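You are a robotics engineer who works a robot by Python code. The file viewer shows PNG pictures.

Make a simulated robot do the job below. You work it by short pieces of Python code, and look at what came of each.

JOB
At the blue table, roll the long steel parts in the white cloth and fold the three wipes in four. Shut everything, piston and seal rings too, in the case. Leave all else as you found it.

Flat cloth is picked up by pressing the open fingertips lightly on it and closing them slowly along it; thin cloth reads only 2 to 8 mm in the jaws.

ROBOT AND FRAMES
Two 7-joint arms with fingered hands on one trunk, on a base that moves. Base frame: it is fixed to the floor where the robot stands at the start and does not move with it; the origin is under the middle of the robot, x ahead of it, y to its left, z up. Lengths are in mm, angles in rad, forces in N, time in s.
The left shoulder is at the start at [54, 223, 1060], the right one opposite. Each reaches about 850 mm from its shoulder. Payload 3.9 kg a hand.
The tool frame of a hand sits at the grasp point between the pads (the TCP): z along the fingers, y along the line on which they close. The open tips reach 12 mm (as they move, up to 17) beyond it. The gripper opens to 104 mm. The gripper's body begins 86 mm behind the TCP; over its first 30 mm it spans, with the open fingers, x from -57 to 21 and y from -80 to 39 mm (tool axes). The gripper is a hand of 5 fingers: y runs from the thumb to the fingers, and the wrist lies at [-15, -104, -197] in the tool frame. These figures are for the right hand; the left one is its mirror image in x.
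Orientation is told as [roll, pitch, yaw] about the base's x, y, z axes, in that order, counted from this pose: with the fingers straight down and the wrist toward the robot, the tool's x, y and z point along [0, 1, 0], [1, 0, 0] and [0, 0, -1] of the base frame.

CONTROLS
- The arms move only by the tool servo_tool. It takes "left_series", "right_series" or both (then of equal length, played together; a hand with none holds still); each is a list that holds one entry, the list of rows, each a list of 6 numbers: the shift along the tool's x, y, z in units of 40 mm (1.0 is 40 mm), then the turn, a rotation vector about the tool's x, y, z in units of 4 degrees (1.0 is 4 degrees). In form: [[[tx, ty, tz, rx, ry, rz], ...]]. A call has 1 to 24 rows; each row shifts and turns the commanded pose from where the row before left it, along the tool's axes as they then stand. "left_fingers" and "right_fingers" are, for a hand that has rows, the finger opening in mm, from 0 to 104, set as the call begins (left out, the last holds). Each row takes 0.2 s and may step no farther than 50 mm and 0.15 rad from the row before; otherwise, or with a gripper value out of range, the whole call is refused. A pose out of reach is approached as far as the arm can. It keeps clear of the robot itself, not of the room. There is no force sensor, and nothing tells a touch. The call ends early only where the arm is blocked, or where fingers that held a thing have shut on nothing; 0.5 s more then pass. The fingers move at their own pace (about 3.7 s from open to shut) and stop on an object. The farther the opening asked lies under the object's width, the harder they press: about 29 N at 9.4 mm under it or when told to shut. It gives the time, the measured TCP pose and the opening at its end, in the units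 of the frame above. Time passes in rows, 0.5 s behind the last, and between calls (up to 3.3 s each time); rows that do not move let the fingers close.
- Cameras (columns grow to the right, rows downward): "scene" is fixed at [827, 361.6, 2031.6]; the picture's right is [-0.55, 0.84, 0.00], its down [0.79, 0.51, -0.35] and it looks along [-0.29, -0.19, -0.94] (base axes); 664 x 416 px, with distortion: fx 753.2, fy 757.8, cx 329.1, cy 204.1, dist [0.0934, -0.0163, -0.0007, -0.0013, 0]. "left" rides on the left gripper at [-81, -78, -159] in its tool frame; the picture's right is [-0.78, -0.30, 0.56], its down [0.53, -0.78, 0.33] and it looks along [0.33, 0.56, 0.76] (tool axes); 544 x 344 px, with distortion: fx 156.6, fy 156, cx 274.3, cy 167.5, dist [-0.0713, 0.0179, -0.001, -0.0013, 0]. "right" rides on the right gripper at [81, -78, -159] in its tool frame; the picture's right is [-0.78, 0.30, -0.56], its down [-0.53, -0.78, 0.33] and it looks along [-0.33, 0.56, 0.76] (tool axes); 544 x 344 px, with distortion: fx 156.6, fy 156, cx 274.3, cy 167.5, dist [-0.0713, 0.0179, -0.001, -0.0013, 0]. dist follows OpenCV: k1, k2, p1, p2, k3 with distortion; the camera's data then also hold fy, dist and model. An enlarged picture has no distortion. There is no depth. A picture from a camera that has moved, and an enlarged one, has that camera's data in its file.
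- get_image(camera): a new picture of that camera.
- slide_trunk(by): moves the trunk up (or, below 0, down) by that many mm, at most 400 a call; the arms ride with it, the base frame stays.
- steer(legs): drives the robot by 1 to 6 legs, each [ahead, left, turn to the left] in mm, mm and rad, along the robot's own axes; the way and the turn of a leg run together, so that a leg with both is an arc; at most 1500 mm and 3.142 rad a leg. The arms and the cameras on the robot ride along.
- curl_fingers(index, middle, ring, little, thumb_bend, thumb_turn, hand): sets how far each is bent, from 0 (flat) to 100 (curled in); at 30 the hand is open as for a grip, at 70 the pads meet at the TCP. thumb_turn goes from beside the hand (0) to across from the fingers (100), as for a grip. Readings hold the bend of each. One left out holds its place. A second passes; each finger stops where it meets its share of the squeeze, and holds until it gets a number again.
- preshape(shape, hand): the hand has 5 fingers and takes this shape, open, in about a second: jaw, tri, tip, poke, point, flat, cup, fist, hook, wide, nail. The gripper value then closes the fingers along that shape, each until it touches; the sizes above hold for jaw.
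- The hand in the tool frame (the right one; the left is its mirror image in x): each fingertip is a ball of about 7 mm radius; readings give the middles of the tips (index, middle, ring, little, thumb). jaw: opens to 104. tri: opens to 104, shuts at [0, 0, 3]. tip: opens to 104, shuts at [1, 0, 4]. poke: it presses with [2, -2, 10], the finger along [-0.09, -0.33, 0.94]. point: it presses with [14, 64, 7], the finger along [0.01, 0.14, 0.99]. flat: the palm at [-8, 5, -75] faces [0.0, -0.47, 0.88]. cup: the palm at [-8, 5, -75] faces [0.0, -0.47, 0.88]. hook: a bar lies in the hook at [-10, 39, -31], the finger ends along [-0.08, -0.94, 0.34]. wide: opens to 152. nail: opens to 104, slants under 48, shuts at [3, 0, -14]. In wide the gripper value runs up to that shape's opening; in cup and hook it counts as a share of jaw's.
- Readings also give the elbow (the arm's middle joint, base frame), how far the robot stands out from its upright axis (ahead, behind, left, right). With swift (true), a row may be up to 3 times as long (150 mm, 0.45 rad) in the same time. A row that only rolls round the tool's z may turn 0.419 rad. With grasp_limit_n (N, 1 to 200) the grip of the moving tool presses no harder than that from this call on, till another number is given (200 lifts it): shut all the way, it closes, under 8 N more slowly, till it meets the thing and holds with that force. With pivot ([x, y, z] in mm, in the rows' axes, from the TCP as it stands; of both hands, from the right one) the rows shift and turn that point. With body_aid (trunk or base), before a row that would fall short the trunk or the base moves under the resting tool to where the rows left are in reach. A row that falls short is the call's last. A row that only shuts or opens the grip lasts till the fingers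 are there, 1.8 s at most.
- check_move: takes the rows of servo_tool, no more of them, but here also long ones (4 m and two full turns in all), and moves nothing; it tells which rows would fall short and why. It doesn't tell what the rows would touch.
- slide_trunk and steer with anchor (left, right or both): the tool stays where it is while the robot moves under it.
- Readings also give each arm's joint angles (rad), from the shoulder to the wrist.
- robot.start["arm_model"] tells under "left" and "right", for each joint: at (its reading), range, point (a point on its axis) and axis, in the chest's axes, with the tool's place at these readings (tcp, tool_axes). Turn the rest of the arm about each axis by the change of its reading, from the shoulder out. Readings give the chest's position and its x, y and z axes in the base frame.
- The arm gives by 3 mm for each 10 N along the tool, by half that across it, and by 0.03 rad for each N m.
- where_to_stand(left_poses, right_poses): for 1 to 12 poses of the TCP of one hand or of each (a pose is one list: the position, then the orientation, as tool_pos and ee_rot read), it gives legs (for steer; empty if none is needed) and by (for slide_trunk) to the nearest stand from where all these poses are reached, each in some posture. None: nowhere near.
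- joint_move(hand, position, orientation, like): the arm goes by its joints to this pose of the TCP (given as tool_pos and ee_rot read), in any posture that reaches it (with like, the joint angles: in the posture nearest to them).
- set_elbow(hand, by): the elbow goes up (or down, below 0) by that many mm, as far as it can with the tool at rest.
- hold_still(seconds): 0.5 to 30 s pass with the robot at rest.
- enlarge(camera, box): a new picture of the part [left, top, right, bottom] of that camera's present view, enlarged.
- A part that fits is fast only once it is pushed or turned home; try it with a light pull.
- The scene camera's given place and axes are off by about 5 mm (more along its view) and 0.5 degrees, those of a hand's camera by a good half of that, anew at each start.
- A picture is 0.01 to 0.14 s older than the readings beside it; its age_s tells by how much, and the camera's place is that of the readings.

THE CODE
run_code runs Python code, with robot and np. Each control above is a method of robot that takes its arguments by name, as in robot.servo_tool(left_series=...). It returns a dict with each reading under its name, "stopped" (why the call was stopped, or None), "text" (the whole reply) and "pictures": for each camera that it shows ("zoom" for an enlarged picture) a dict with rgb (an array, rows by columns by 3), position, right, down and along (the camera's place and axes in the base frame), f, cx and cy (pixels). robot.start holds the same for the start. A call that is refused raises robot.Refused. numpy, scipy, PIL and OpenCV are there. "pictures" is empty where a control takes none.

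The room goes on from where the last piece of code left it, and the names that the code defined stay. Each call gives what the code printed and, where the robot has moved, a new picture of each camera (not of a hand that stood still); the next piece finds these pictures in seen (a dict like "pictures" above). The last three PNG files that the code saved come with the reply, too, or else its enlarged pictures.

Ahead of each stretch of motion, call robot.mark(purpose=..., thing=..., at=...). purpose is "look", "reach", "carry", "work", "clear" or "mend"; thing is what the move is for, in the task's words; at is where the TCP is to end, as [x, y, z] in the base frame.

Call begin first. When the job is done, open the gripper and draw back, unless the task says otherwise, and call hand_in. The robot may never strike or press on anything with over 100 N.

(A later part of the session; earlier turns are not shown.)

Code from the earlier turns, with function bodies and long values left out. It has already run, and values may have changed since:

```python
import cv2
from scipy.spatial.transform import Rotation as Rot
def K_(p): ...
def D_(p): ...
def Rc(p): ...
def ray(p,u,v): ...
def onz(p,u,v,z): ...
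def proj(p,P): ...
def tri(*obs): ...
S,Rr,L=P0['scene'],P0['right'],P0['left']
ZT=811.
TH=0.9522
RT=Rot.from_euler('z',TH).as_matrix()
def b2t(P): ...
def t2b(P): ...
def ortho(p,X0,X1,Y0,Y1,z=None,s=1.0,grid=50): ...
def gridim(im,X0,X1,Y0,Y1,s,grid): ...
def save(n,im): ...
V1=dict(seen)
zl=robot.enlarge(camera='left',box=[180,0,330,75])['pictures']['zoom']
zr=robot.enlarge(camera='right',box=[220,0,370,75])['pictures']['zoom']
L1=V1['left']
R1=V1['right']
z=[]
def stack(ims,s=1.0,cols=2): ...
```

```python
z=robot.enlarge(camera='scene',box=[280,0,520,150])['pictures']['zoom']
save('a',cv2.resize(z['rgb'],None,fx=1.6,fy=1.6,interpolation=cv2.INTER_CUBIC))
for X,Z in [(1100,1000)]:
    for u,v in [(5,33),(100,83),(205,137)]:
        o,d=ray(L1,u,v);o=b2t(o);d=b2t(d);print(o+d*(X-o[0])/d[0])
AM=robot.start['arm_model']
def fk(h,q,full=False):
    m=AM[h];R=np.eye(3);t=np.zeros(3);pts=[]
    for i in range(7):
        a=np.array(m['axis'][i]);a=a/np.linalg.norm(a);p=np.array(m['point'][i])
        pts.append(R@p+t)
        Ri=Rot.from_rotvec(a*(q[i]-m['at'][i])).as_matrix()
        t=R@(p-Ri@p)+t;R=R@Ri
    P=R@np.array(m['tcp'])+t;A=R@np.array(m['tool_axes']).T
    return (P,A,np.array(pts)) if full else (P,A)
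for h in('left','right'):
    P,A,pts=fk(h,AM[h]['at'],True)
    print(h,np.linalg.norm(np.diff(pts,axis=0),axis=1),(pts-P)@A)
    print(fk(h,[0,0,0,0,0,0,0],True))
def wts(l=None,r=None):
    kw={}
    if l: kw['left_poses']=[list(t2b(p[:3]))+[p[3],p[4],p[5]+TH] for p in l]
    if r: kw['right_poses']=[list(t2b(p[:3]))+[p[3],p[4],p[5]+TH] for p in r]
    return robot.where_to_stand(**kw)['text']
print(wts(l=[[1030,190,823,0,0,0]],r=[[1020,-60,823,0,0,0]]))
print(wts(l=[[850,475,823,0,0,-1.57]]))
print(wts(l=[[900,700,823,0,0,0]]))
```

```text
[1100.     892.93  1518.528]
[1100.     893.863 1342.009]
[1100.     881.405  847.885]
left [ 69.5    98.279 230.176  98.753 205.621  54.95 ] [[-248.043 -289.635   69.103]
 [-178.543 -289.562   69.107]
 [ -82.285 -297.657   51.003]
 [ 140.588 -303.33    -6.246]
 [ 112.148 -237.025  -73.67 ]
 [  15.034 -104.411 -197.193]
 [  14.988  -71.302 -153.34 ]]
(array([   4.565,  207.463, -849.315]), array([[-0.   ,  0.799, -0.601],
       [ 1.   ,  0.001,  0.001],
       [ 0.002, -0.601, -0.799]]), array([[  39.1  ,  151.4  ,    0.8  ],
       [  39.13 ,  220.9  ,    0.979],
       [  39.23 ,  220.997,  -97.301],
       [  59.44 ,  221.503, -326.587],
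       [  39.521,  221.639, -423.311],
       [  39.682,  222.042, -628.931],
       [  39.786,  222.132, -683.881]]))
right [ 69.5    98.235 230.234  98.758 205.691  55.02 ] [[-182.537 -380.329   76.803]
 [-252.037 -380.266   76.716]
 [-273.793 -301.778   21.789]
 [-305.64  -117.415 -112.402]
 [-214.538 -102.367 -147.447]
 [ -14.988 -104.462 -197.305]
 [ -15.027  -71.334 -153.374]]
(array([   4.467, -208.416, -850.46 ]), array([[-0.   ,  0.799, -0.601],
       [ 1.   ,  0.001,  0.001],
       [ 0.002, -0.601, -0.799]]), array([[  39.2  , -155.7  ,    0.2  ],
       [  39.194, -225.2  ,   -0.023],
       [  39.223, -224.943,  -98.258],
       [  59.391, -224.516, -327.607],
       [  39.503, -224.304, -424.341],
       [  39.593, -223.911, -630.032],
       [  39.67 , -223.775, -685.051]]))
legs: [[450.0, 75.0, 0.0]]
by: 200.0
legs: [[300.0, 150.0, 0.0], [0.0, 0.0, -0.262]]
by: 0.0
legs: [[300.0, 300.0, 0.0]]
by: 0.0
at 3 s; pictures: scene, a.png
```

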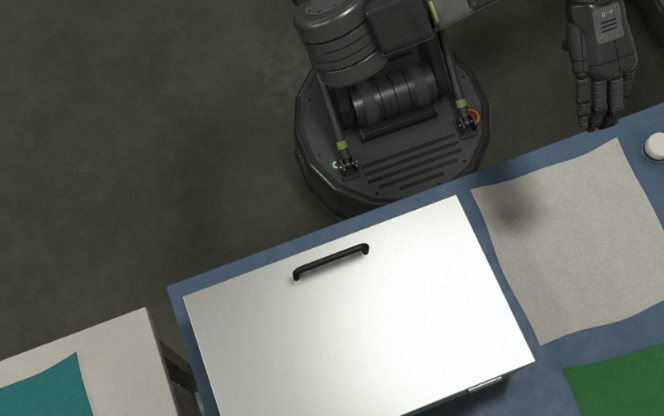

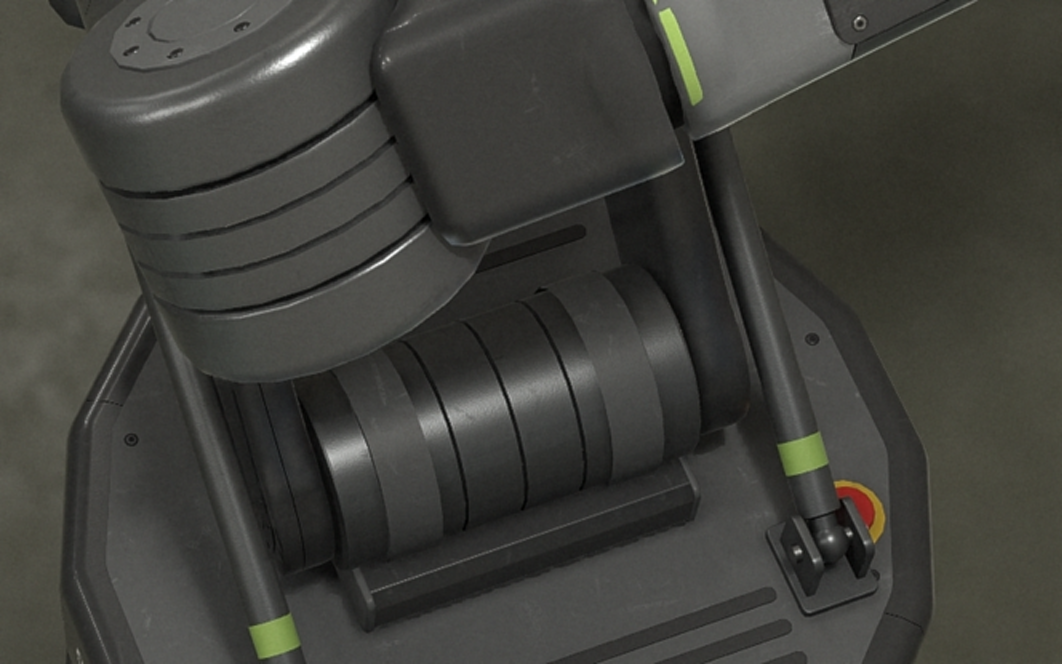

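```python
save('a',cv2.resize(S['rgb'][0:130,330:600],None,fx=5,fy=5,interpolation=cv2.INTER_CUBIC))
for u,v in [(446,27),(432,20),(460,34)]:
    o,d=ray(S,u,v);print(o+d*(2-o[1])/d[1])
print(proj(S,[[15,2,1065],[100,2,1065],[100,2,900],[100,2,811],[0,2,811],[150,2,811],[54,223,1060]]))
print(proj(L1,t2b([[100,0,811],[100,0,1000],[0,0,811],[0,0,500]])),proj(R1,t2b([[100,0,811],[100,0,1000],[0,0,811],[0,0,500]])))
```

```text
[-291.399    2.     314.082]
[-173.256    2.     493.355]
[-439.395    2.      89.429]
[[ 418.579 -104.698]
 [ 390.338  -66.769]
 [ 383.05    -1.671]
 [ 379.814   27.3  ]
 [ 407.422  -10.956]
 [ 365.649   46.896]
 [ 529.79   -20.763]]
[[    1863.087      491.757]
 [28033305.113  3234747.68 ]
 [   17413.863     5722.911]
 [     682.599      324.534]] [[ 123.672  406.5  ]
 [-181.111 1200.024]
 [ -51.755  719.717]
 [ 120.127  364.866]]
at 3 s; pictures: a.png
```

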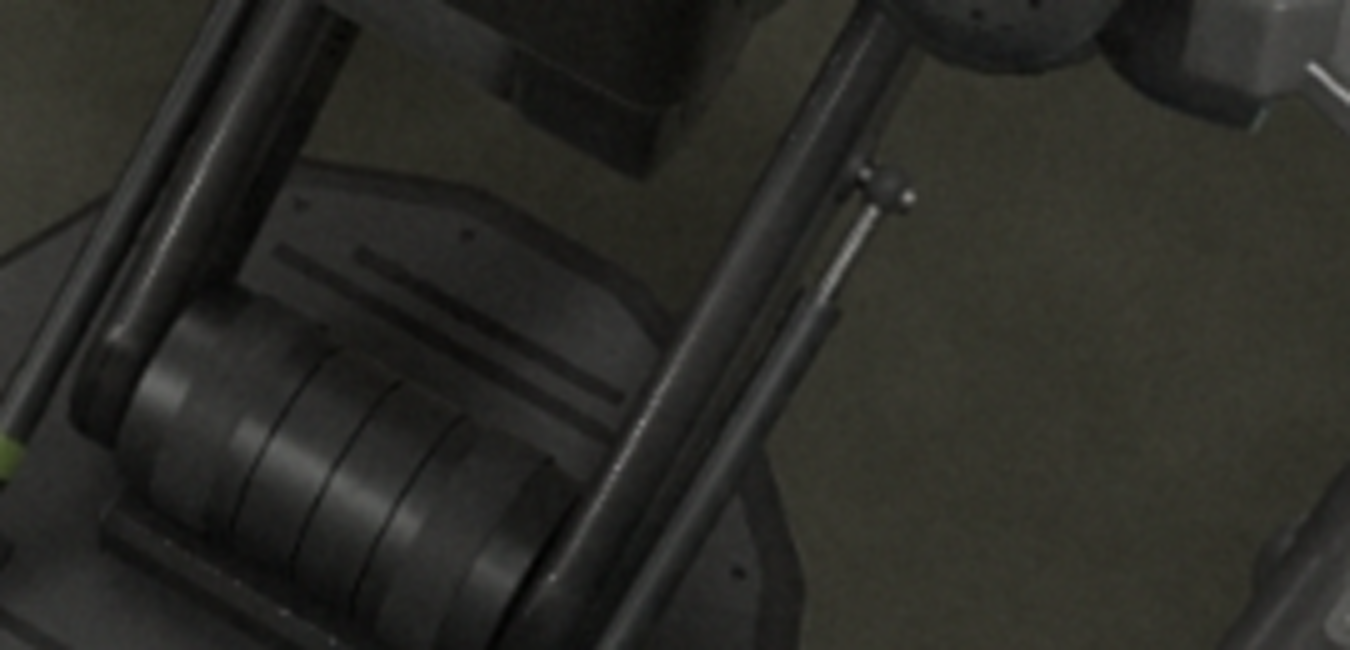

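```python
from scipy.optimize import least_squares
R0=np.array([[0,1,0],[1,0,0],[0,0,-1.]]).T
def ori(roll=0,pitch=0,yaw=0): return Rot.from_euler('xyz',[roll,pitch,yaw]).as_matrix()@R0
def rpy(R): return Rot.from_matrix(R@R0.T).as_euler('xyz')
ST={}
def upd(r):
    global ST
    for k,v in r.items():
        if k not in('text','pictures'): ST[k]=v
    return r
def meas(h):
    return b2t(ST[h+'_tool_pos']),RT.T@ori(*ST[h+'_ee_rot'])
def chest():
    return b2t(ST['chest position']),RT.T@np.array(ST['chest axes']).T
def basep():
    x,y,hd=ST['robot x, y, heading'];p=b2t([x,y,0]);return np.array([p[0],p[1],hd-TH])
upd(robot.check_move(left_series=[[[0,0,0,0,0,0]]])) if False else None
r=robot.get_image(camera='left');print(r.keys());print(r['text'])
def ik(h,P,R,C,q0,w=1e-3,elbow=None,we=0.0):
    c,A=C;Pc=A.T@(np.array(P)-c);Rcx=A.T@R
    lo,hi=np.array(AM[h]['range']).T
    q0=np.clip(q0,lo+1e-3,hi-1e-3)
    def f(q):
        p,a,pts=fk(h,q,True)
        res=[(p-Pc),200*Rot.from_matrix(a@Rcx.T).as_rotvec(),w*200*(q-q0)]
        if elbow is not None: res.append(we*(c+A@pts[3]-elbow))
        return np.concatenate(res)
    s=least_squares(f,q0,bounds=(lo,hi));p,a,pts=fk(h,s.x,True)
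    return s.x,np.linalg.norm(s.fun[:6]),c+pts@A.T
C0=(np.array([15.5,2.1,1065.6]),np.array([[0.9879,-0.0003,-0.1551],[0,1,-0.002],[0.1551,0.002,0.9879]]).T)
for h,sg in(('left',1),('right',-1)):
    print(h,[np.round(Rot.from_matrix(fk(h,np.eye(7)[i]*0.1)[1]@fk(h,np.zeros(7))[1].T).as_rotvec()*10,1).tolist() for i in range(7)])
    for P in ([400,sg*130,823],[550,sg*130,823],[720,sg*130,823],[500,sg*200,1000]):
        for q2 in (0.3,1.0):
            q,e,pts=ik(h,P,ori(),C0,np.array([0.5,q2,0,1.5,0,-1.0,0]));print(P,q,round(e,1),pts[3].round())
```

```text
dict_keys(['stopped', 'text', 'taken', 'pictures'])
taken
left [[0.0, -1.0, -0.0], [1.0, 0.0, 0.0], [-0.0, -0.0, 1.0], [0.0, -1.0, -0.0], [-0.0, -0.0, 1.0], [0.0, -1.0, -0.0], [-0.0, -0.0, 1.0]]
[400, 130, 823] [ 0.791  0.539 -0.744  2.435  0.422 -2.007  1.01 ] 0.0 [237. 379. 837.]
[400, 130, 823] [ 0.791  0.539 -0.744  2.435  0.422 -2.007  1.01 ] 0.0 [237. 379. 837.]
[550, 130, 823] [ 0.727 -0.074 -0.191  1.894 -0.089 -1.835  0.163] 0.0 [248. 195. 796.]
[550, 130, 823] [ 0.78   0.117 -0.352  1.894  0.107 -1.833  0.384] 0.0 [261. 254. 807.]
[720, 130, 823] [ 1.16  -0.095 -0.114  1.03  -0.049 -1.398  0.149] 0.0 [340. 190. 902.]
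[720, 130, 823] [ 1.174 -0.02  -0.255  1.03   0.075 -1.397  0.232] 0.0 [343. 211. 905.]
[500, 200, 1000] [ 1.382  0.661 -0.622  2.026  0.949 -2.007  0.854] 0.0 [310. 415. 986.]
[500, 200, 1000] [ 1.382  0.661 -0.622  2.026  0.949 -2.007  0.854] 0.0 [310. 415. 986.]
right [[0.0, -1.0, -0.0], [-1.0, -0.0, -0.0], [0.0, 0.0, -1.0], [0.0, -1.0, -0.0], [0.0, 0.0, -1.0], [0.0, -1.0, -0.0], [0.0, 0.0, -1.0]]
[400, -130, 823] [ 0.794  0.54  -0.746  2.435  0.424 -2.007  1.013] 0.0 [ 238. -380.  838.]
[400, -130, 823] [ 0.794  0.54  -0.746  2.435  0.424 -2.007  1.013] 0.0 [ 238. -380.  838.]
[550, -130, 823] [ 0.728 -0.074 -0.192  1.894 -0.09  -1.835  0.163] 0.0 [ 248. -195.  796.]
[550, -130, 823] [ 0.781  0.117 -0.352  1.894  0.106 -1.834  0.384] 0.0 [ 261. -255.  807.]
[720, -130, 823] [ 1.16  -0.095 -0.115  1.031 -0.049 -1.399  0.149] 0.0 [ 340. -190.  902.]
[720, -130, 823] [ 1.174 -0.02  -0.255  1.031  0.075 -1.398  0.232] 0.0 [ 343. -211.  905.]
[500, -200, 1000] [ 1.384  0.661 -0.624  2.026  0.951 -2.007  0.855] 0.0 [ 310. -415.  986.]
[500, -200, 1000] [ 1.384  0.661 -0.624  2.026  0.951 -2.007  0.855] 0.0 [ 310. -415.  986.]
at 3 s; pictures: none, as the robot has not moved
```

```python
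robot.mark(purpose='reach',thing='long steel parts',at=list(t2b([344,404,1290])))
r=upd(robot.slide_trunk(by=165));print(r['text'])
```

```text
clock: 5.3
left_tool_pos: [-124.1, 516.7, 1291.8]
left_ee_rot: [-0.002, 0.005, 0.943]
left_gripper_width: 103.7
left_shape: jaw
left_bend: [30.0, 30.0, 30.0, 30.0, 30.0, 97.0]
left_fingertips: [[-6.1, 57.7, 2.3], [11.2, 59.7, 3.6], [27.8, 59.6, -0.3], [43.3, 56.5, -19.0], [0.0, -58.8, 2.8]]
left_joint angles: [0.325, 1.939, 0.298, 1.922, 1.885, -1.412, 0.44]
left_elbow: [-431.0, 303.0, 1358.0]
right_tool_pos: [230.3, 370.5, 1299.8]
right_ee_rot: [-0.005, 0.005, 0.942]
right_gripper_width: 103.7
right_shape: jaw
right_bend: [30.0, 30.0, 30.0, 30.0, 30.0, 97.0]
right_fingertips: [[5.6, 57.5, 2.9], [-10.4, 58.7, 4.2], [-28.6, 59.3, 0.3], [-42.2, 56.8, -18.8], [0.3, -58.3, 2.0]]
right_joint angles: [2.133, 0.208, -1.395, 1.557, -1.658, 1.73, -1.81]
right_elbow: [388.0, 72.0, 1408.0]
trunk travel left (down, up): [-348.0, 43.0]
robot x, y, heading: [1.8, -0.0, 0.94]
stands out: [510.0, 340.0, 600.0, 330.0]
chest position: [-17.9, -20.3, 1234.1]
chest axes: [[0.5878, 0.8089, -0.0084], [-0.809, 0.5878, -0.002], [0.0033, 0.008, 1.0]]
at 5 s; pictures: scene, right, left
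```

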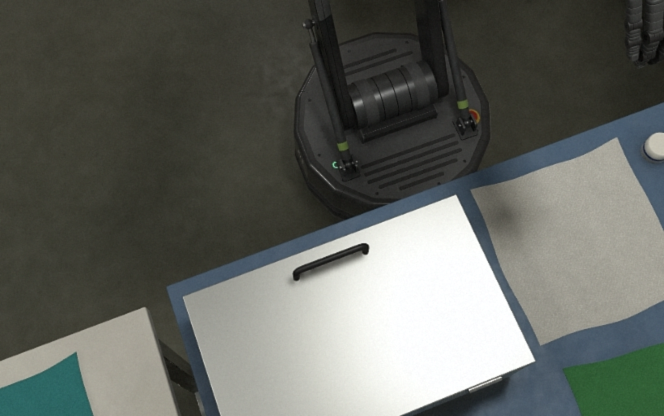

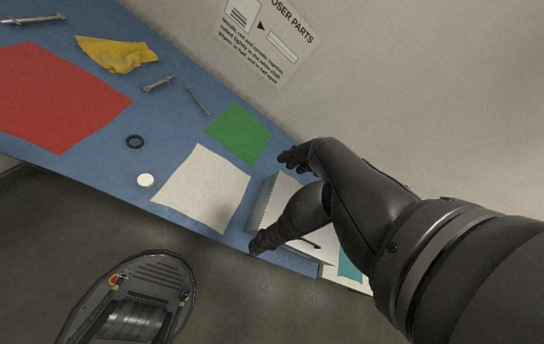

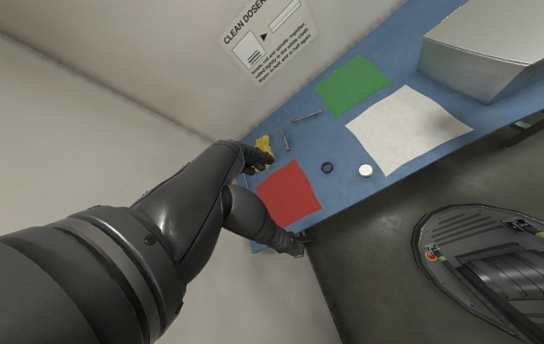

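```python
V2=dict(seen)
za=robot.enlarge(camera='right',box=[0,0,100,64])['pictures']['zoom']
zb=robot.enlarge(camera='right',box=[65,20,175,90])['pictures']['zoom']
zc=robot.enlarge(camera='left',box=[225,115,325,200])['pictures']['zoom']
zd=robot.enlarge(camera='left',box=[220,0,330,90])['pictures']['zoom']
save('a',stack([q['rgb'] for q in (za,zb,zc,zd)],1.3))
save('o2',ortho(V2['right'],350,1150,100,950,s=1.2,grid=100))
```

```text
at 5 s; pictures: a.png, o2.png
```

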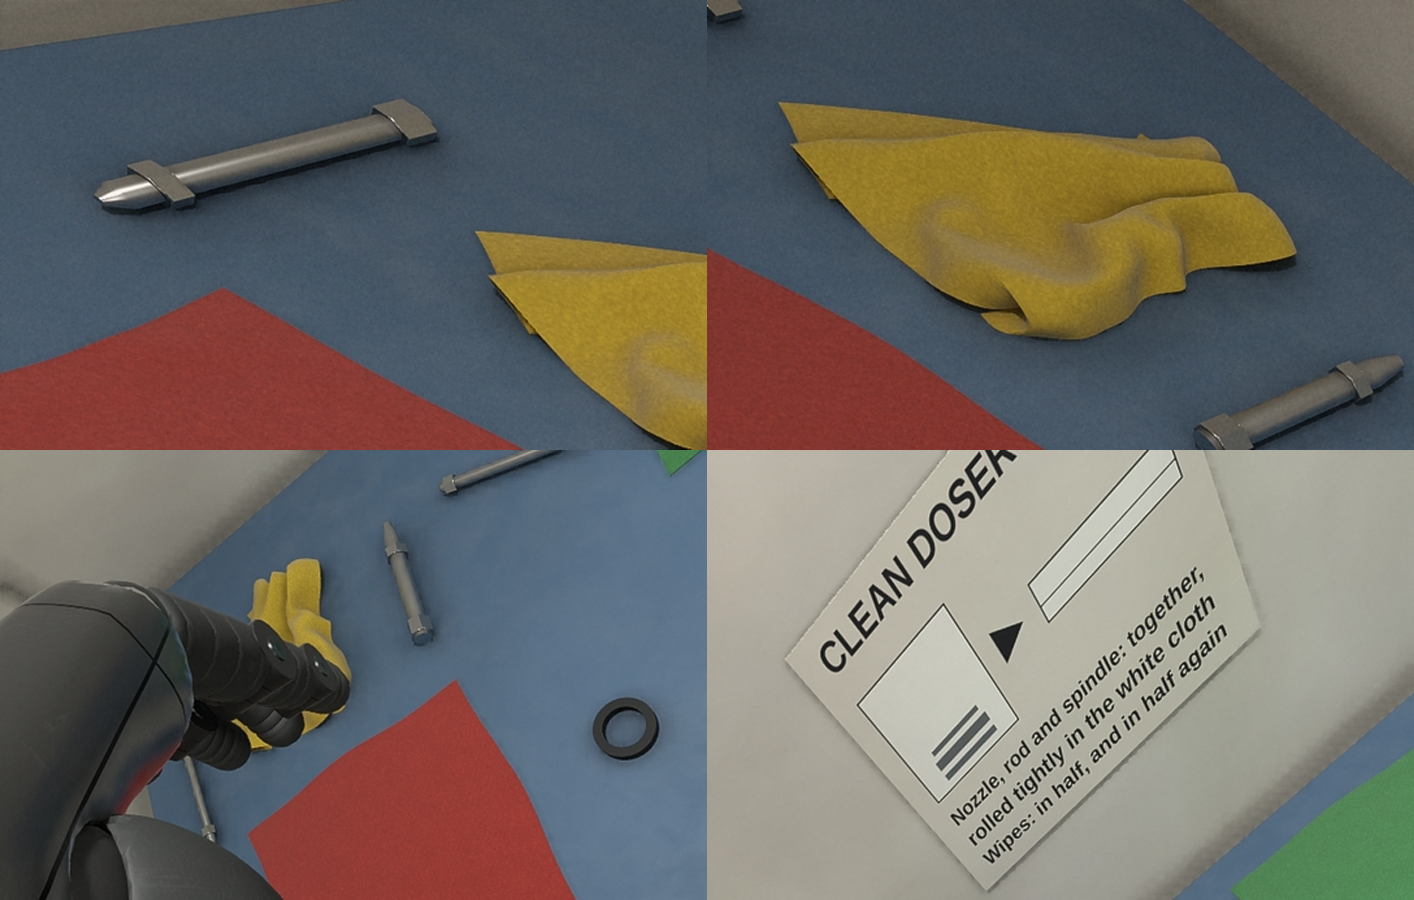

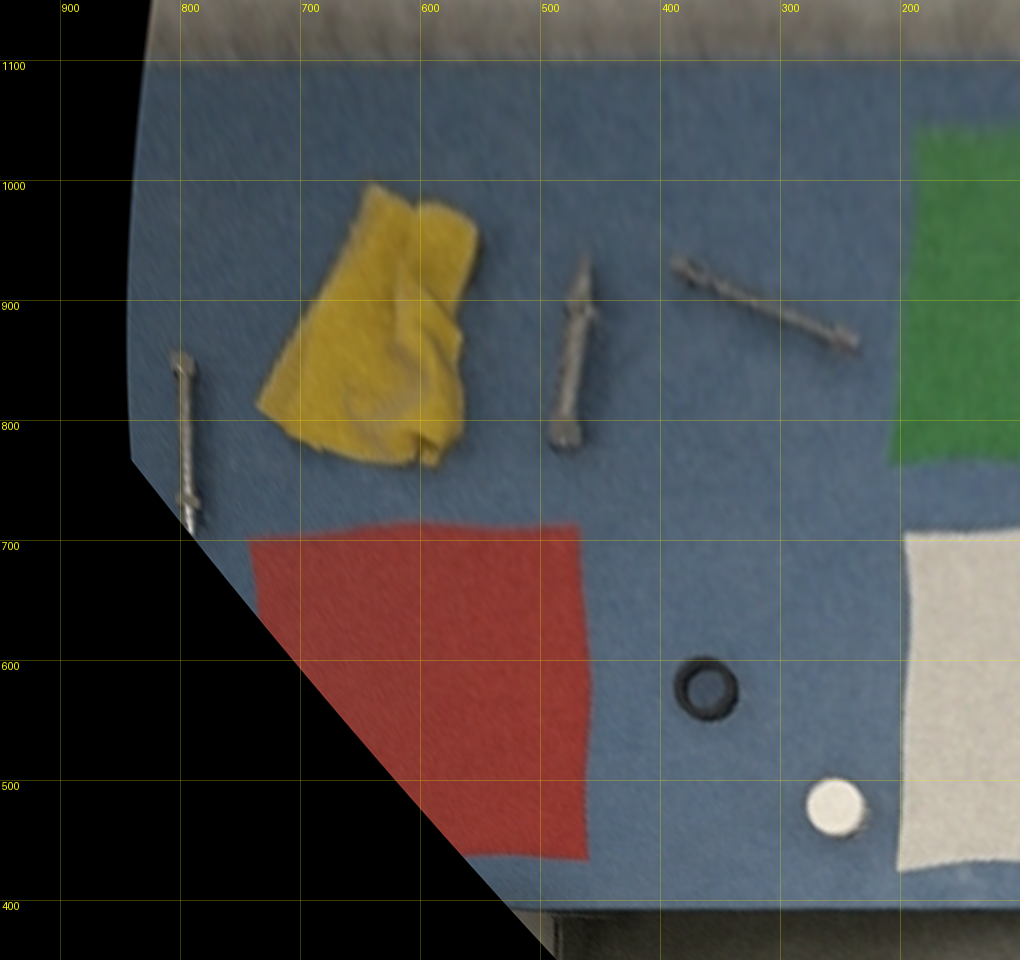

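```python
def Cat(X,Y,hd=0,z=1234,dx=-28.5,pitch=0.008):
    Rz=Rot.from_euler('z',hd).as_matrix()
    return np.array([X,Y,z])+Rz@np.array([dx,0,0]),Rz@Rot.from_euler('y',pitch).as_matrix()
print(chest(),basep())
def show(h,P,R,C,q0=(0.5,0.4,0,1.3,0,-1.2,0),**k):
    q,e,pts=ik(h,P,R,C,np.array(q0,float),**k);print(h,np.round(P),q.round(2),'err',round(e,1),'elbow',pts[3].round());return q
C=Cat(255,400)
show('left',[775,790,822],ori(0,0,1.57),C)
show('left',[775,790,822],ori(0,0,1.57),C,(0.5,0.1,0.3,1.3,0.6,-1.2,-1))
show('right',[855,473,822],ori(0,0,1.5),C)
show('right',[895,312,822],ori(0,0,0.4),C)
show('right',[540,65,822],ori(0,0,0),C)
show('left',[540,65,822],ori(0,0,0),Cat(60,100))
show('right',[540,65,822],ori(0,0,0),Cat(60,100))
zs=[za,zb,zc]
def m(z,u,v,h): return b2t(onz(z,u/1.3,v/1.3,ZT+h)).round(1)
print('spindle',m(za,95,195,9),m(za,160,183,9),m(za,405,122,9),m(za,432,118,9))
print(b2t(tri((za,160/1.3,183/1.3),(zc,208/1.3,(831-450)/1.3))[0]))
```

```text
(array([ -26.918,    2.811, 1234.1  ]), array([[ 1.   ,  0.01 ,  0.008],
       [-0.01 ,  1.   ,  0.002],
       [-0.008, -0.002,  1.   ]])) [ 1.044 -1.466 -0.012]
left [775 790 822] [ 0.59  0.08  0.1   1.2  -0.63 -1.67  1.34] err 0.0 elbow [463. 649. 974.]
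left [775 790 822] [ 0.61 -0.    0.23  1.2  -0.76 -1.61  1.27] err 0.0 elbow [466. 625. 975.]
right [855 473 822] [ 1.17 -0.26 -0.7   0.13  1.23 -1.01 -1.41] err 22.2 elbow [ 560.  272. 1124.]
right [895 312 822] [ 0.77 -0.08 -0.17  0.89  0.21 -1.03 -0.25] err 0.0 elbow [ 506.  204. 1012.]
right [540  65 822] [-0.45  0.28  0.34  2.28  0.46 -1.24 -0.07] err 0.0 elbow [143.  79. 945.]
left [540  65 822] [ 0.31 -0.28 -0.47  1.51 -0.41 -1.32  0.49] err 0.0 elbow [180. 222. 941.]
right [540  65 822] [ 0.26 -0.16 -0.39  1.65 -0.3  -1.35  0.38] err 0.0 elbow [170. -64. 927.]
spindle [700.8 782.6 820. ] [724.6 781.7 820. ] [837.2 785.4 820. ] [849.9 784.6 820. ]
[744.99  818.243 786.334]
at 5 s; pictures: none, as the robot has not moved
```

```python
def jm(h,P,R,q0=(0.5,0.25,0,1.5,0,-1.3,0)):
    q,e,pts=ik(h,P,R,chest(),np.array(q0,float));print('like',q.round(2),round(e,1),pts[3].round())
    r=upd(robot.joint_move(hand=h,position=list(t2b(P)),orientation=list(rpy(RT@R)),like=list(q)));return r
def st():
    for h in('left','right'):
        P,R=meas(h);print(h,P.round(1),rpy(R).round(3),'w',ST[h+'_gripper_width'],'q',np.round(ST[h+'_joint angles'],2),'elb',b2t(ST[h+'_elbow']).round())
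    print('base',basep().round(3),'chest',chest()[0].round(),'out',ST['stands out'],'t',ST['clock'],'stopped',ST['stopped'])
robot.mark(purpose='reach',thing='spindle',at=list(t2b([470,170,1040])))
r=jm('left',[470,170,1040],ori(0,0,0.7));st()
robot.mark(purpose='reach',thing='rod',at=list(t2b([480,-170,1080])))
r=jm('right',[480,-170,1080],ori(0,-0.15,0.1));st()
```

```text
like [ 0.61 -0.33 -0.11  1.97 -0.81 -2.01  0.36] 0.0 [204. 113. 991.]
left [ 469.7  169.8 1040.4] [-0.002 -0.003  0.697] w 103.7 q [ 1.76  0.64 -1.78  1.98  1.09 -1.72  2.03] elb [ 287.  400. 1281.]
right [ 435.8   27.  1300.6] [-0.003  0.005 -0.01 ] w 103.7 q [ 2.14  0.2  -1.4   1.56 -1.66  1.73 -1.81] elb [ 283. -274. 1410.]
base [ 1.044 -1.466 -0.012] chest [ -26.    1. 1235.] out [530.0, 340.0, 470.0, 330.0] t 9.8 stopped None
like [ 0.66  0.03 -0.12  2.13  0.1  -1.98  0.09] 0.0 [ 225. -233.  985.]
left [ 469.7  168.6 1040.5] [-0.002 -0.003  0.697] w 103.7 q [ 1.76  0.64 -1.78  1.98  1.09 -1.72  2.03] elb [ 287.  400. 1281.]
right [ 480.  -170.5 1079.9] [-0.002 -0.147  0.097] w 103.7 q [ 1.06  0.76 -0.84  2.13  0.73 -1.61  0.9 ] elb [ 230. -439. 1122.]
base [ 0.962 -1.524 -0.012] chest [ -26.    0. 1234.] out [560.0, 340.0, 470.0, 510.0] t 15.4 stopped None
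at 15 s; pictures: scene, right, left
```

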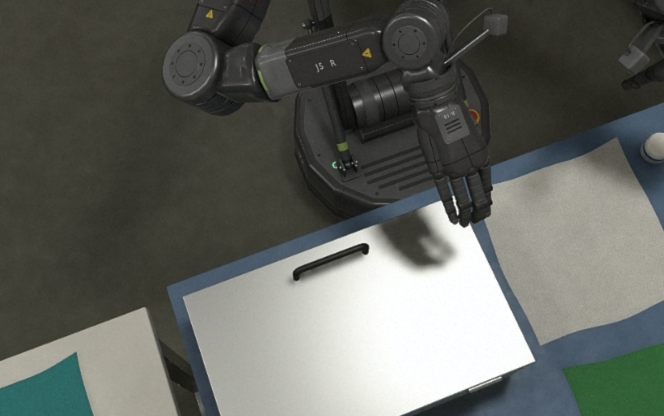

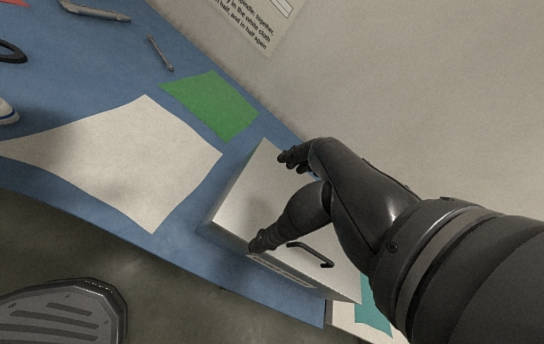

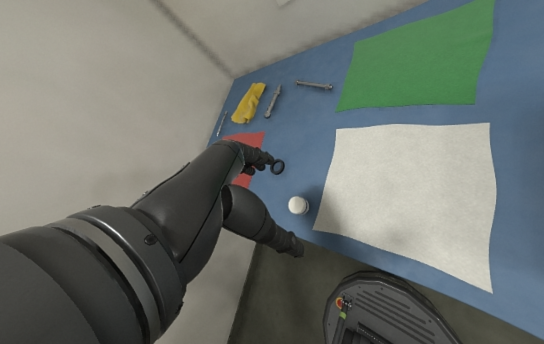

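```python
from scipy.spatial.transform import Slerp
from scipy.interpolate import PchipInterpolator
CMD={}
def sync(*hs):
    for h in hs or('left','right'): CMD[h]=meas(h)
def rows_of(h,poses,start=None):
    P,R=start or CMD[h];out=[]
    for P2,R2 in poses:
        P2=np.array(P2,float)
        out.append([float(x) for x in np.r_[R.T@(P2-P)/40,np.degrees(Rot.from_matrix(R.T@R2).as_rotvec())/4]]);P,R=P2,R2
    return out
def curve(start,wps):
    "smooth curve through waypoints; returns f(s), s in [0,1], and the cost of each leg"
    pts=[start]+[(np.array(w[0],float),w[1]) for w in wps]
    d=[max(np.linalg.norm(b[0]-a[0]),330*Rot.from_matrix(a[1].T@b[1]).magnitude(),1e-3) for a,b in zip(pts[:-1],pts[1:])]
    return pts,np.array(d)
def plan(tg,v=42,n=None,ease=True):
    "tg: {hand:[(P,R),...]}; equal waypoint counts are kept in step"
    cs={h:curve(CMD[h],w) for h,w in tg.items()}
    same=len({len(c[1]) for c in cs.values()})==1
    if same: dd=np.max([c[1] for c in cs.values()],axis=0)
    fs={};Lm=0
    for h,(pts,d) in cs.items():
        d=dd if same else d;s=np.r_[0,np.cumsum(d)];Lm=max(Lm,s[-1]);s=s/s[-1];s[-1]=1
        fs[h]=(PchipInterpolator(s,[p[0] for p in pts]),Slerp(s,Rot.from_matrix([p[1] for p in pts])))
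    n=n or max(1,int(np.ceil(Lm/v))+(1 if ease and Lm>v*1.5 else 0))
    while True:
        w=np.ones(n)
        if ease and n>=3: w[0]=0.65;w[-1]=0.45
        u=np.clip(np.cumsum(w)/w.sum(),0,1)
        poses={h:[(f[0](x),f[1](x).as_matrix()) for x in u] for h,f in fs.items()}
        ok=True
        for h in poses:
            a=np.array(rows_of(h,poses[h]))
            if np.linalg.norm(a[:,:3],axis=1).max()*40>49 or np.radians(np.linalg.norm(a[:,3:],axis=1).max()*4)>0.147: ok=False
        if ok: return poses
        n+=1
def play(poses,fing=None,check=False,quiet=False,**kw):
    n=max(len(p) for p in poses.values())
    poses={h:list(p)+[p[-1]]*(n-len(p)) for h,p in poses.items()}
    nch=int(np.ceil(n/24));sz=int(np.ceil(n/nch));r=None
    if check:
        c=robot.check_move(**{h+'_series':[rows_of(h,p)[:24]] for h,p in poses.items()});print(c['text']);return c
    for i in range(0,n,sz):
        a={h+'_series':[rows_of(h,p[i:i+sz])] for h,p in poses.items()}
        if fing and i==0:
            for h,w in fing.items(): a[h+'_fingers']=float(w)
        r=upd(robot.servo_tool(**a,**kw))
        for h,p in poses.items(): CMD[h]=(np.array(p[min(i+sz,n)-1][0],float),p[min(i+sz,n)-1][1])
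        extra=[l for l in r['text'].split('\n') if not any(l.startswith(k+':') for k in ST)]
        if extra: print('  >>',extra)
        if r['stopped']: print('STOPPED',r['stopped']);break
    if not quiet:
        for h in poses:
            P,R=meas(h);print(h,'at',P.round(1),rpy(R).round(3),'err',(P-CMD[h][0]).round(1),'w',ST[h+'_gripper_width'],'q',np.round(ST[h+'_joint angles'],2),'elb',b2t(ST[h+'_elbow']).round())
    return r
def go(left=None,right=None,v=42,n=None,fing=None,ease=True,hold=0,**kw):
    tg={h:w for h,w in(('left',left),('right',right)) if w}
    p=plan(tg,v,n,ease)
    if hold: p={h:q+[q[-1]]*hold for h,q in p.items()}
    return play(p,fing,**kw)
def mark(p,t,at): robot.mark(purpose=p,thing=t,at=[float(x) for x in t2b(at)])
sync()
mark('reach','spindle',[570,190,950])
r=go(left=[([570,190,950],ori(0,0,1.15))],fing={'left':55})
print(r['text'])
```

```text
left at [569.9 190.1 949.1] [0.005 0.002 1.153] err [-0.1  0.1 -0.9] w 52.1 q [ 1.56  0.39 -1.82  1.33  1.07 -1.67  2.14] elb [ 325.  327. 1223.]
clock: 16.9
left_tool_pos: [175.6, 574.5, 949.1]
left_ee_rot: [0.005, 0.002, 2.105]
left_gripper_width: 52.1
left_shape: jaw
left_bend: [49.0, 48.0, 49.0, 49.0, 51.0, 100.0]
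left_fingertips: [[-6.2, 34.3, 3.6], [11.4, 35.3, 4.2], [27.3, 34.4, 0.3], [42.3, 36.4, -12.1], [0.0, -32.7, 3.1]]
left_joint angles: [1.559, 0.393, -1.82, 1.333, 1.066, -1.667, 2.145]
left_elbow: [-78.0, 455.0, 1223.0]
right_tool_pos: [417.5, 292.0, 1079.8]
right_ee_rot: [-0.002, -0.147, 1.049]
right_gripper_width: 103.7
right_shape: jaw
right_bend: [30.0, 30.0, 30.0, 30.0, 30.0, 97.0]
right_fingertips: [[5.6, 57.5, 2.9], [-10.4, 58.7, 4.2], [-29.3, 60.5, 0.2], [-42.2, 56.8, -18.8], [0.3, -58.3, 2.0]]
right_joint angles: [1.054, 0.757, -0.838, 2.136, 0.73, -1.611, 0.902]
right_elbow: [491.0, -68.0, 1122.0]
left joints allow a turn about the tool's z of: [3.142, -1.047]
trunk travel left (down, up): [-348.0, 43.0]
robot x, y, heading: [1.8, -0.0, 0.94]
stands out: [610.0, 340.0, 400.0, 520.0]
chest position: [-14.2, -20.8, 1234.5]
chest axes: [[0.5877, 0.809, -0.0098], [-0.809, 0.5878, 0.0006], [0.0063, 0.0076, 1.0]]
at 17 s; pictures: scene, left
```

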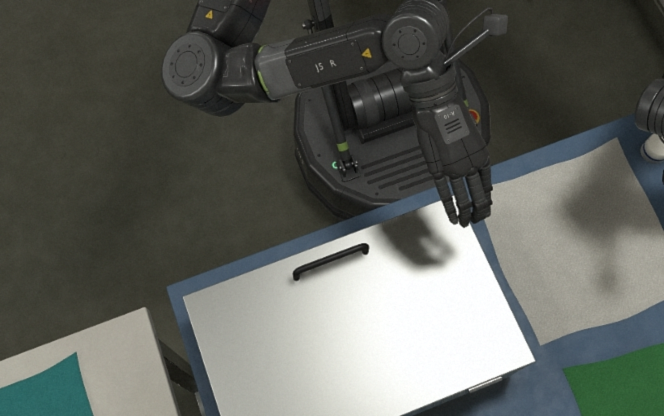

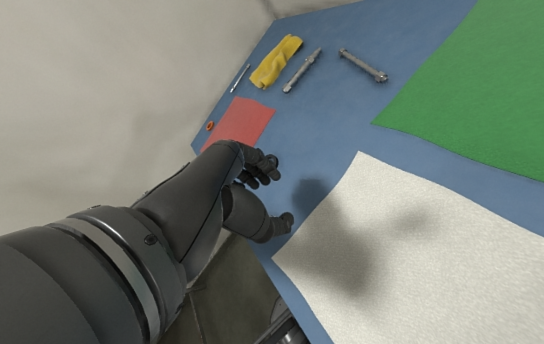

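```python
V3=dict(seen)
def zoom(cam,box): return robot.enlarge(camera=cam,box=[int(b) for b in box])['pictures']['zoom']
def zoomat(cam,P,half=40,p=None):
    p=p or robot.get_image(camera=cam)['pictures'][cam];u,v=proj(p,t2b(P))[0];H,W=p['rgb'].shape[:2]
    hw=half*W/H
    return zoom(cam,[max(0,u-hw),max(0,v-half),min(W,u+hw),min(H,v+half)])
za=zoom('left',[175,55,295,160]);zb=zoom('left',[270,30,400,110])
save('a',stack([za['rgb'],zb['rgb']],1.4,cols=2))
save('o1',ortho(za,370,1100,450,920,s=1.3,grid=50))
save('o2',ortho(zb,720,1000,180,560,z=ZT+10,s=2.6,grid=50))
```

```text
at 17 s; pictures: a.png, o1.png, o2.png
```

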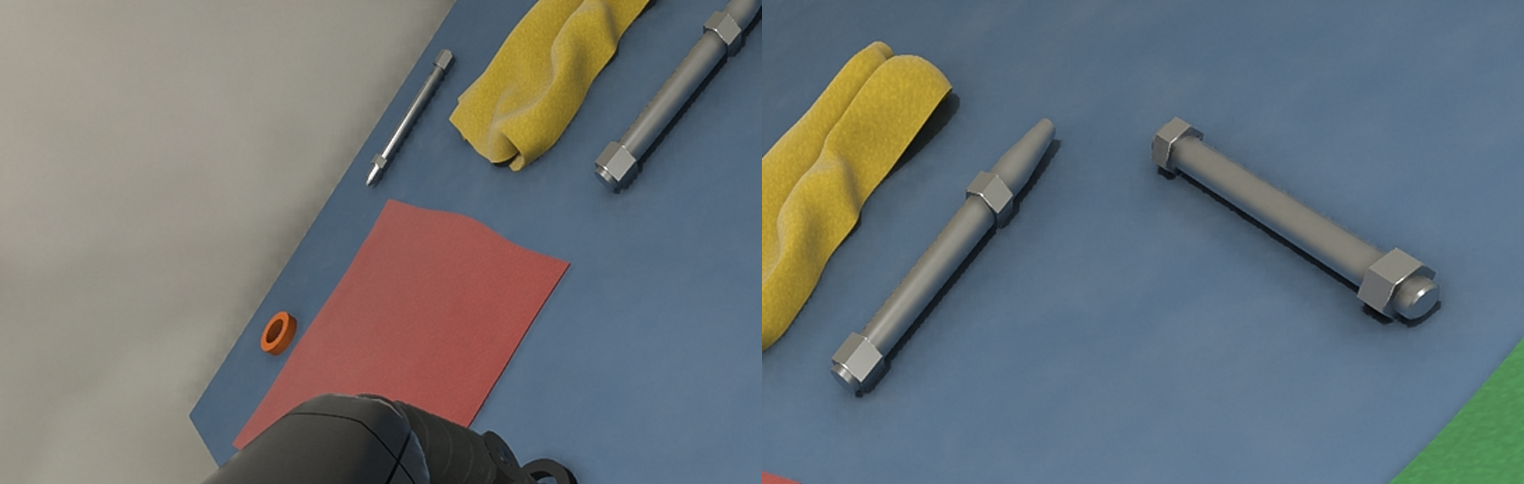

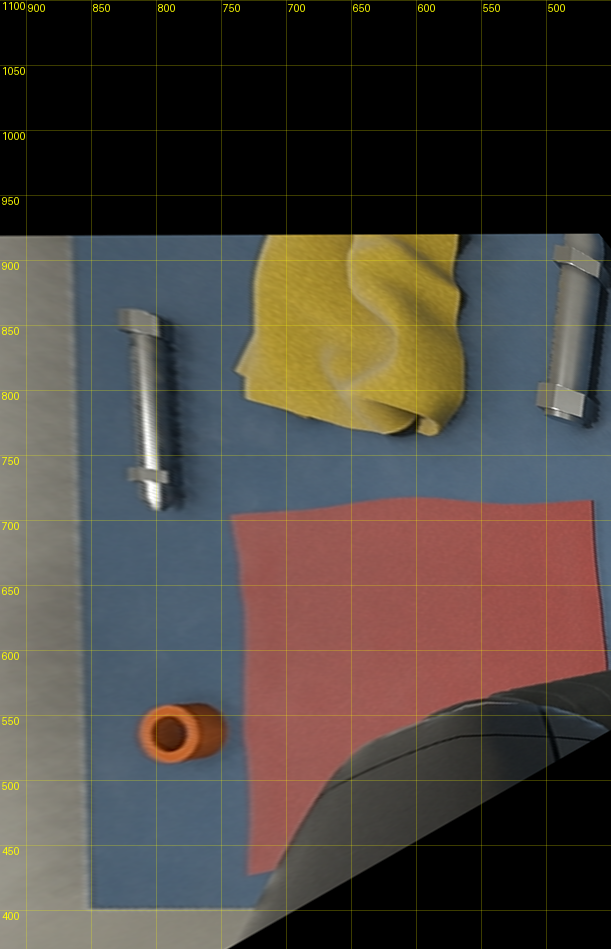

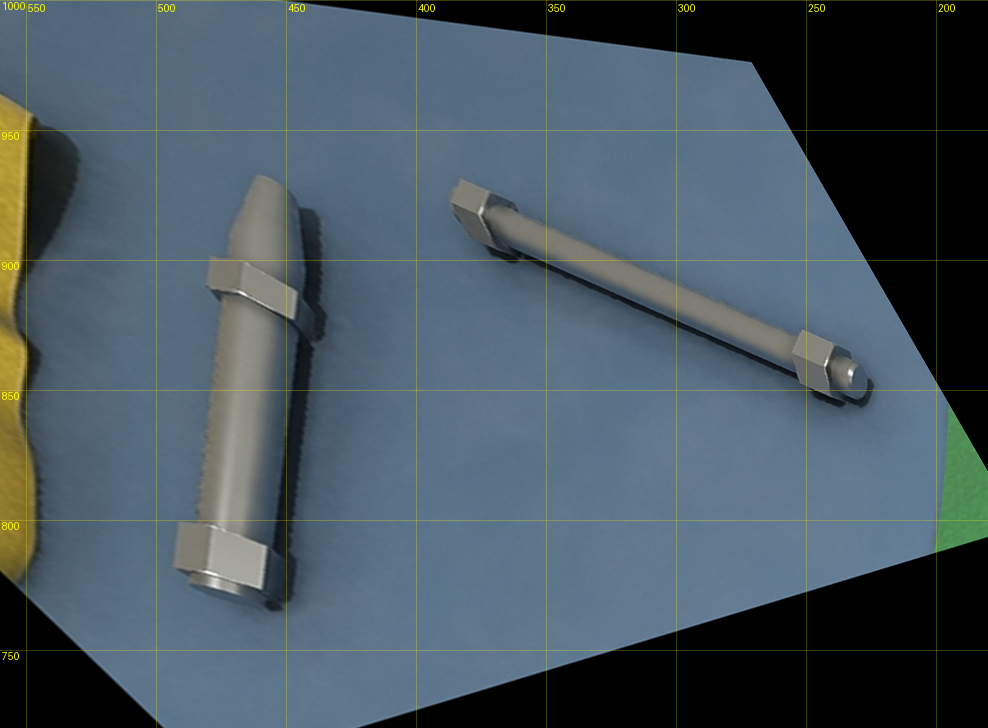

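```python
mark('reach','spindle',[570,190,950])
r=upd(robot.set_elbow(hand='left',by=-210));st()
```

```text
left [569.2 190.3 949.7] [0.005 0.    1.153] w 54.0 q [ 1.02  0.29 -0.92  1.34  0.25 -2.01  1.69] elb [ 293.  298. 1078.]
right [ 480.  -170.7 1079.9] [-0.002 -0.148  0.097] w 103.7 q [ 1.05  0.76 -0.84  2.14  0.73 -1.61  0.9 ] elb [ 229. -439. 1122.]
base [ 1.044 -1.466 -0.012] chest [ -26.   -0. 1235.] out [600.0, 340.0, 380.0, 520.0] t 18.7 stopped None
at 19 s; pictures: scene
```

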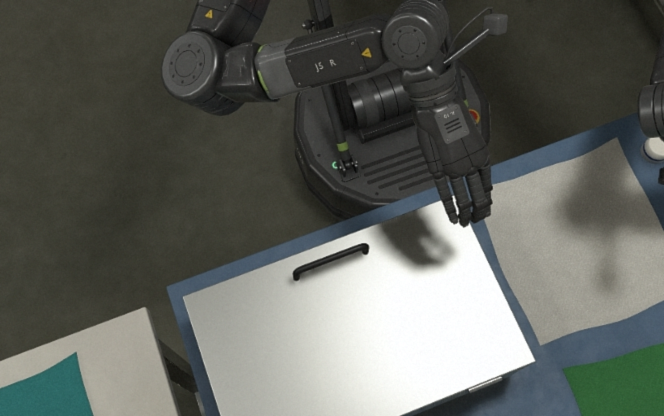

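```python
def drive(X,Y,hd,**kw):
    b=basep();w=hd-b[2];d=Rot.from_euler('z',-b[2]).as_matrix()[:2,:2]@np.array([X-b[0],Y-b[1]])
    if abs(w)>0.02:
        V=np.array([[np.sin(w),-(1-np.cos(w))],[1-np.cos(w),np.sin(w)]])/w;d=np.linalg.solve(V,d)
    else: w=0
    r=upd(robot.steer(legs=[[float(d[0]),float(d[1]),float(w)]],**kw))
    extra=[l for l in r['text'].split('\n') if not any(l.startswith(k+':') for k in ST)]
    if extra: print(extra)
    st();sync();return r
mark('reach','long steel parts',[756,731,950])
r=drive(255,400,0.25)
```

```text
left [752.1 738.7 949.1] [ 0.005 -0.     1.415] w 54.0 q [ 1.03  0.29 -0.92  1.34  0.25 -2.01  1.69] elb [ 456.  770. 1078.]
right [ 759.6  366.7 1079.6] [-0.002 -0.147  0.36 ] w 103.7 q [ 1.05  0.76 -0.84  2.13  0.73 -1.61  0.9 ] elb [ 587.   41. 1122.]
base [249.096 407.943   0.251] chest [ 227.  399. 1235.] out [610.0, 330.0, 380.0, 510.0] t 22.0 stopped None
at 22 s; pictures: scene, right, left
```

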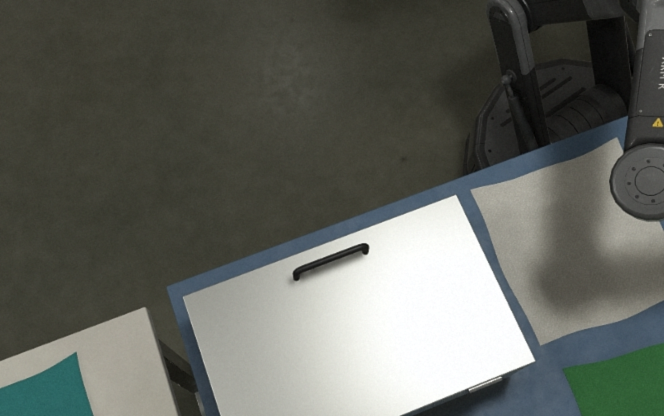

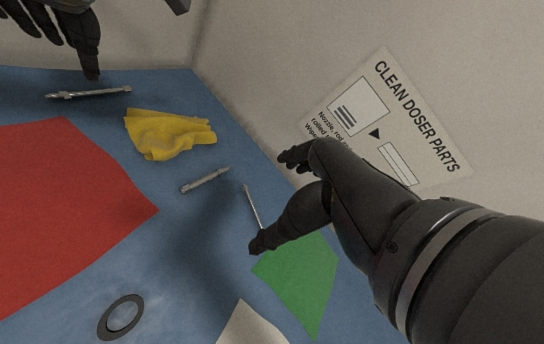

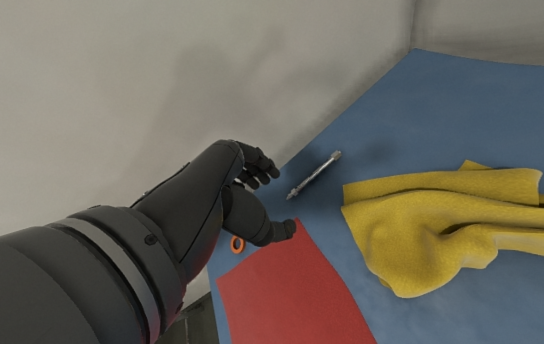

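```python
V4=dict(seen)
zl=zoomat('left',[778,785,820],35);zr=zoomat('right',[778,785,820],35);zr2=zoomat('right',[870,390,820],45);zy=zoom('left',[330,140,544,310])
save('o1',np.hstack([ortho(zl,680,880,700,880,z=ZT+9,s=3,grid=20),ortho(zr,680,880,700,880,z=ZT+9,s=3,grid=20)]))
save('o2',ortho(zr2,720,1000,180,560,z=ZT+10,s=2.6,grid=50))
save('o3',ortho(zy,720,1050,500,800,z=ZT+5,s=2.6,grid=50))
```

```text
at 22 s; pictures: o1.png, o2.png, o3.png
```

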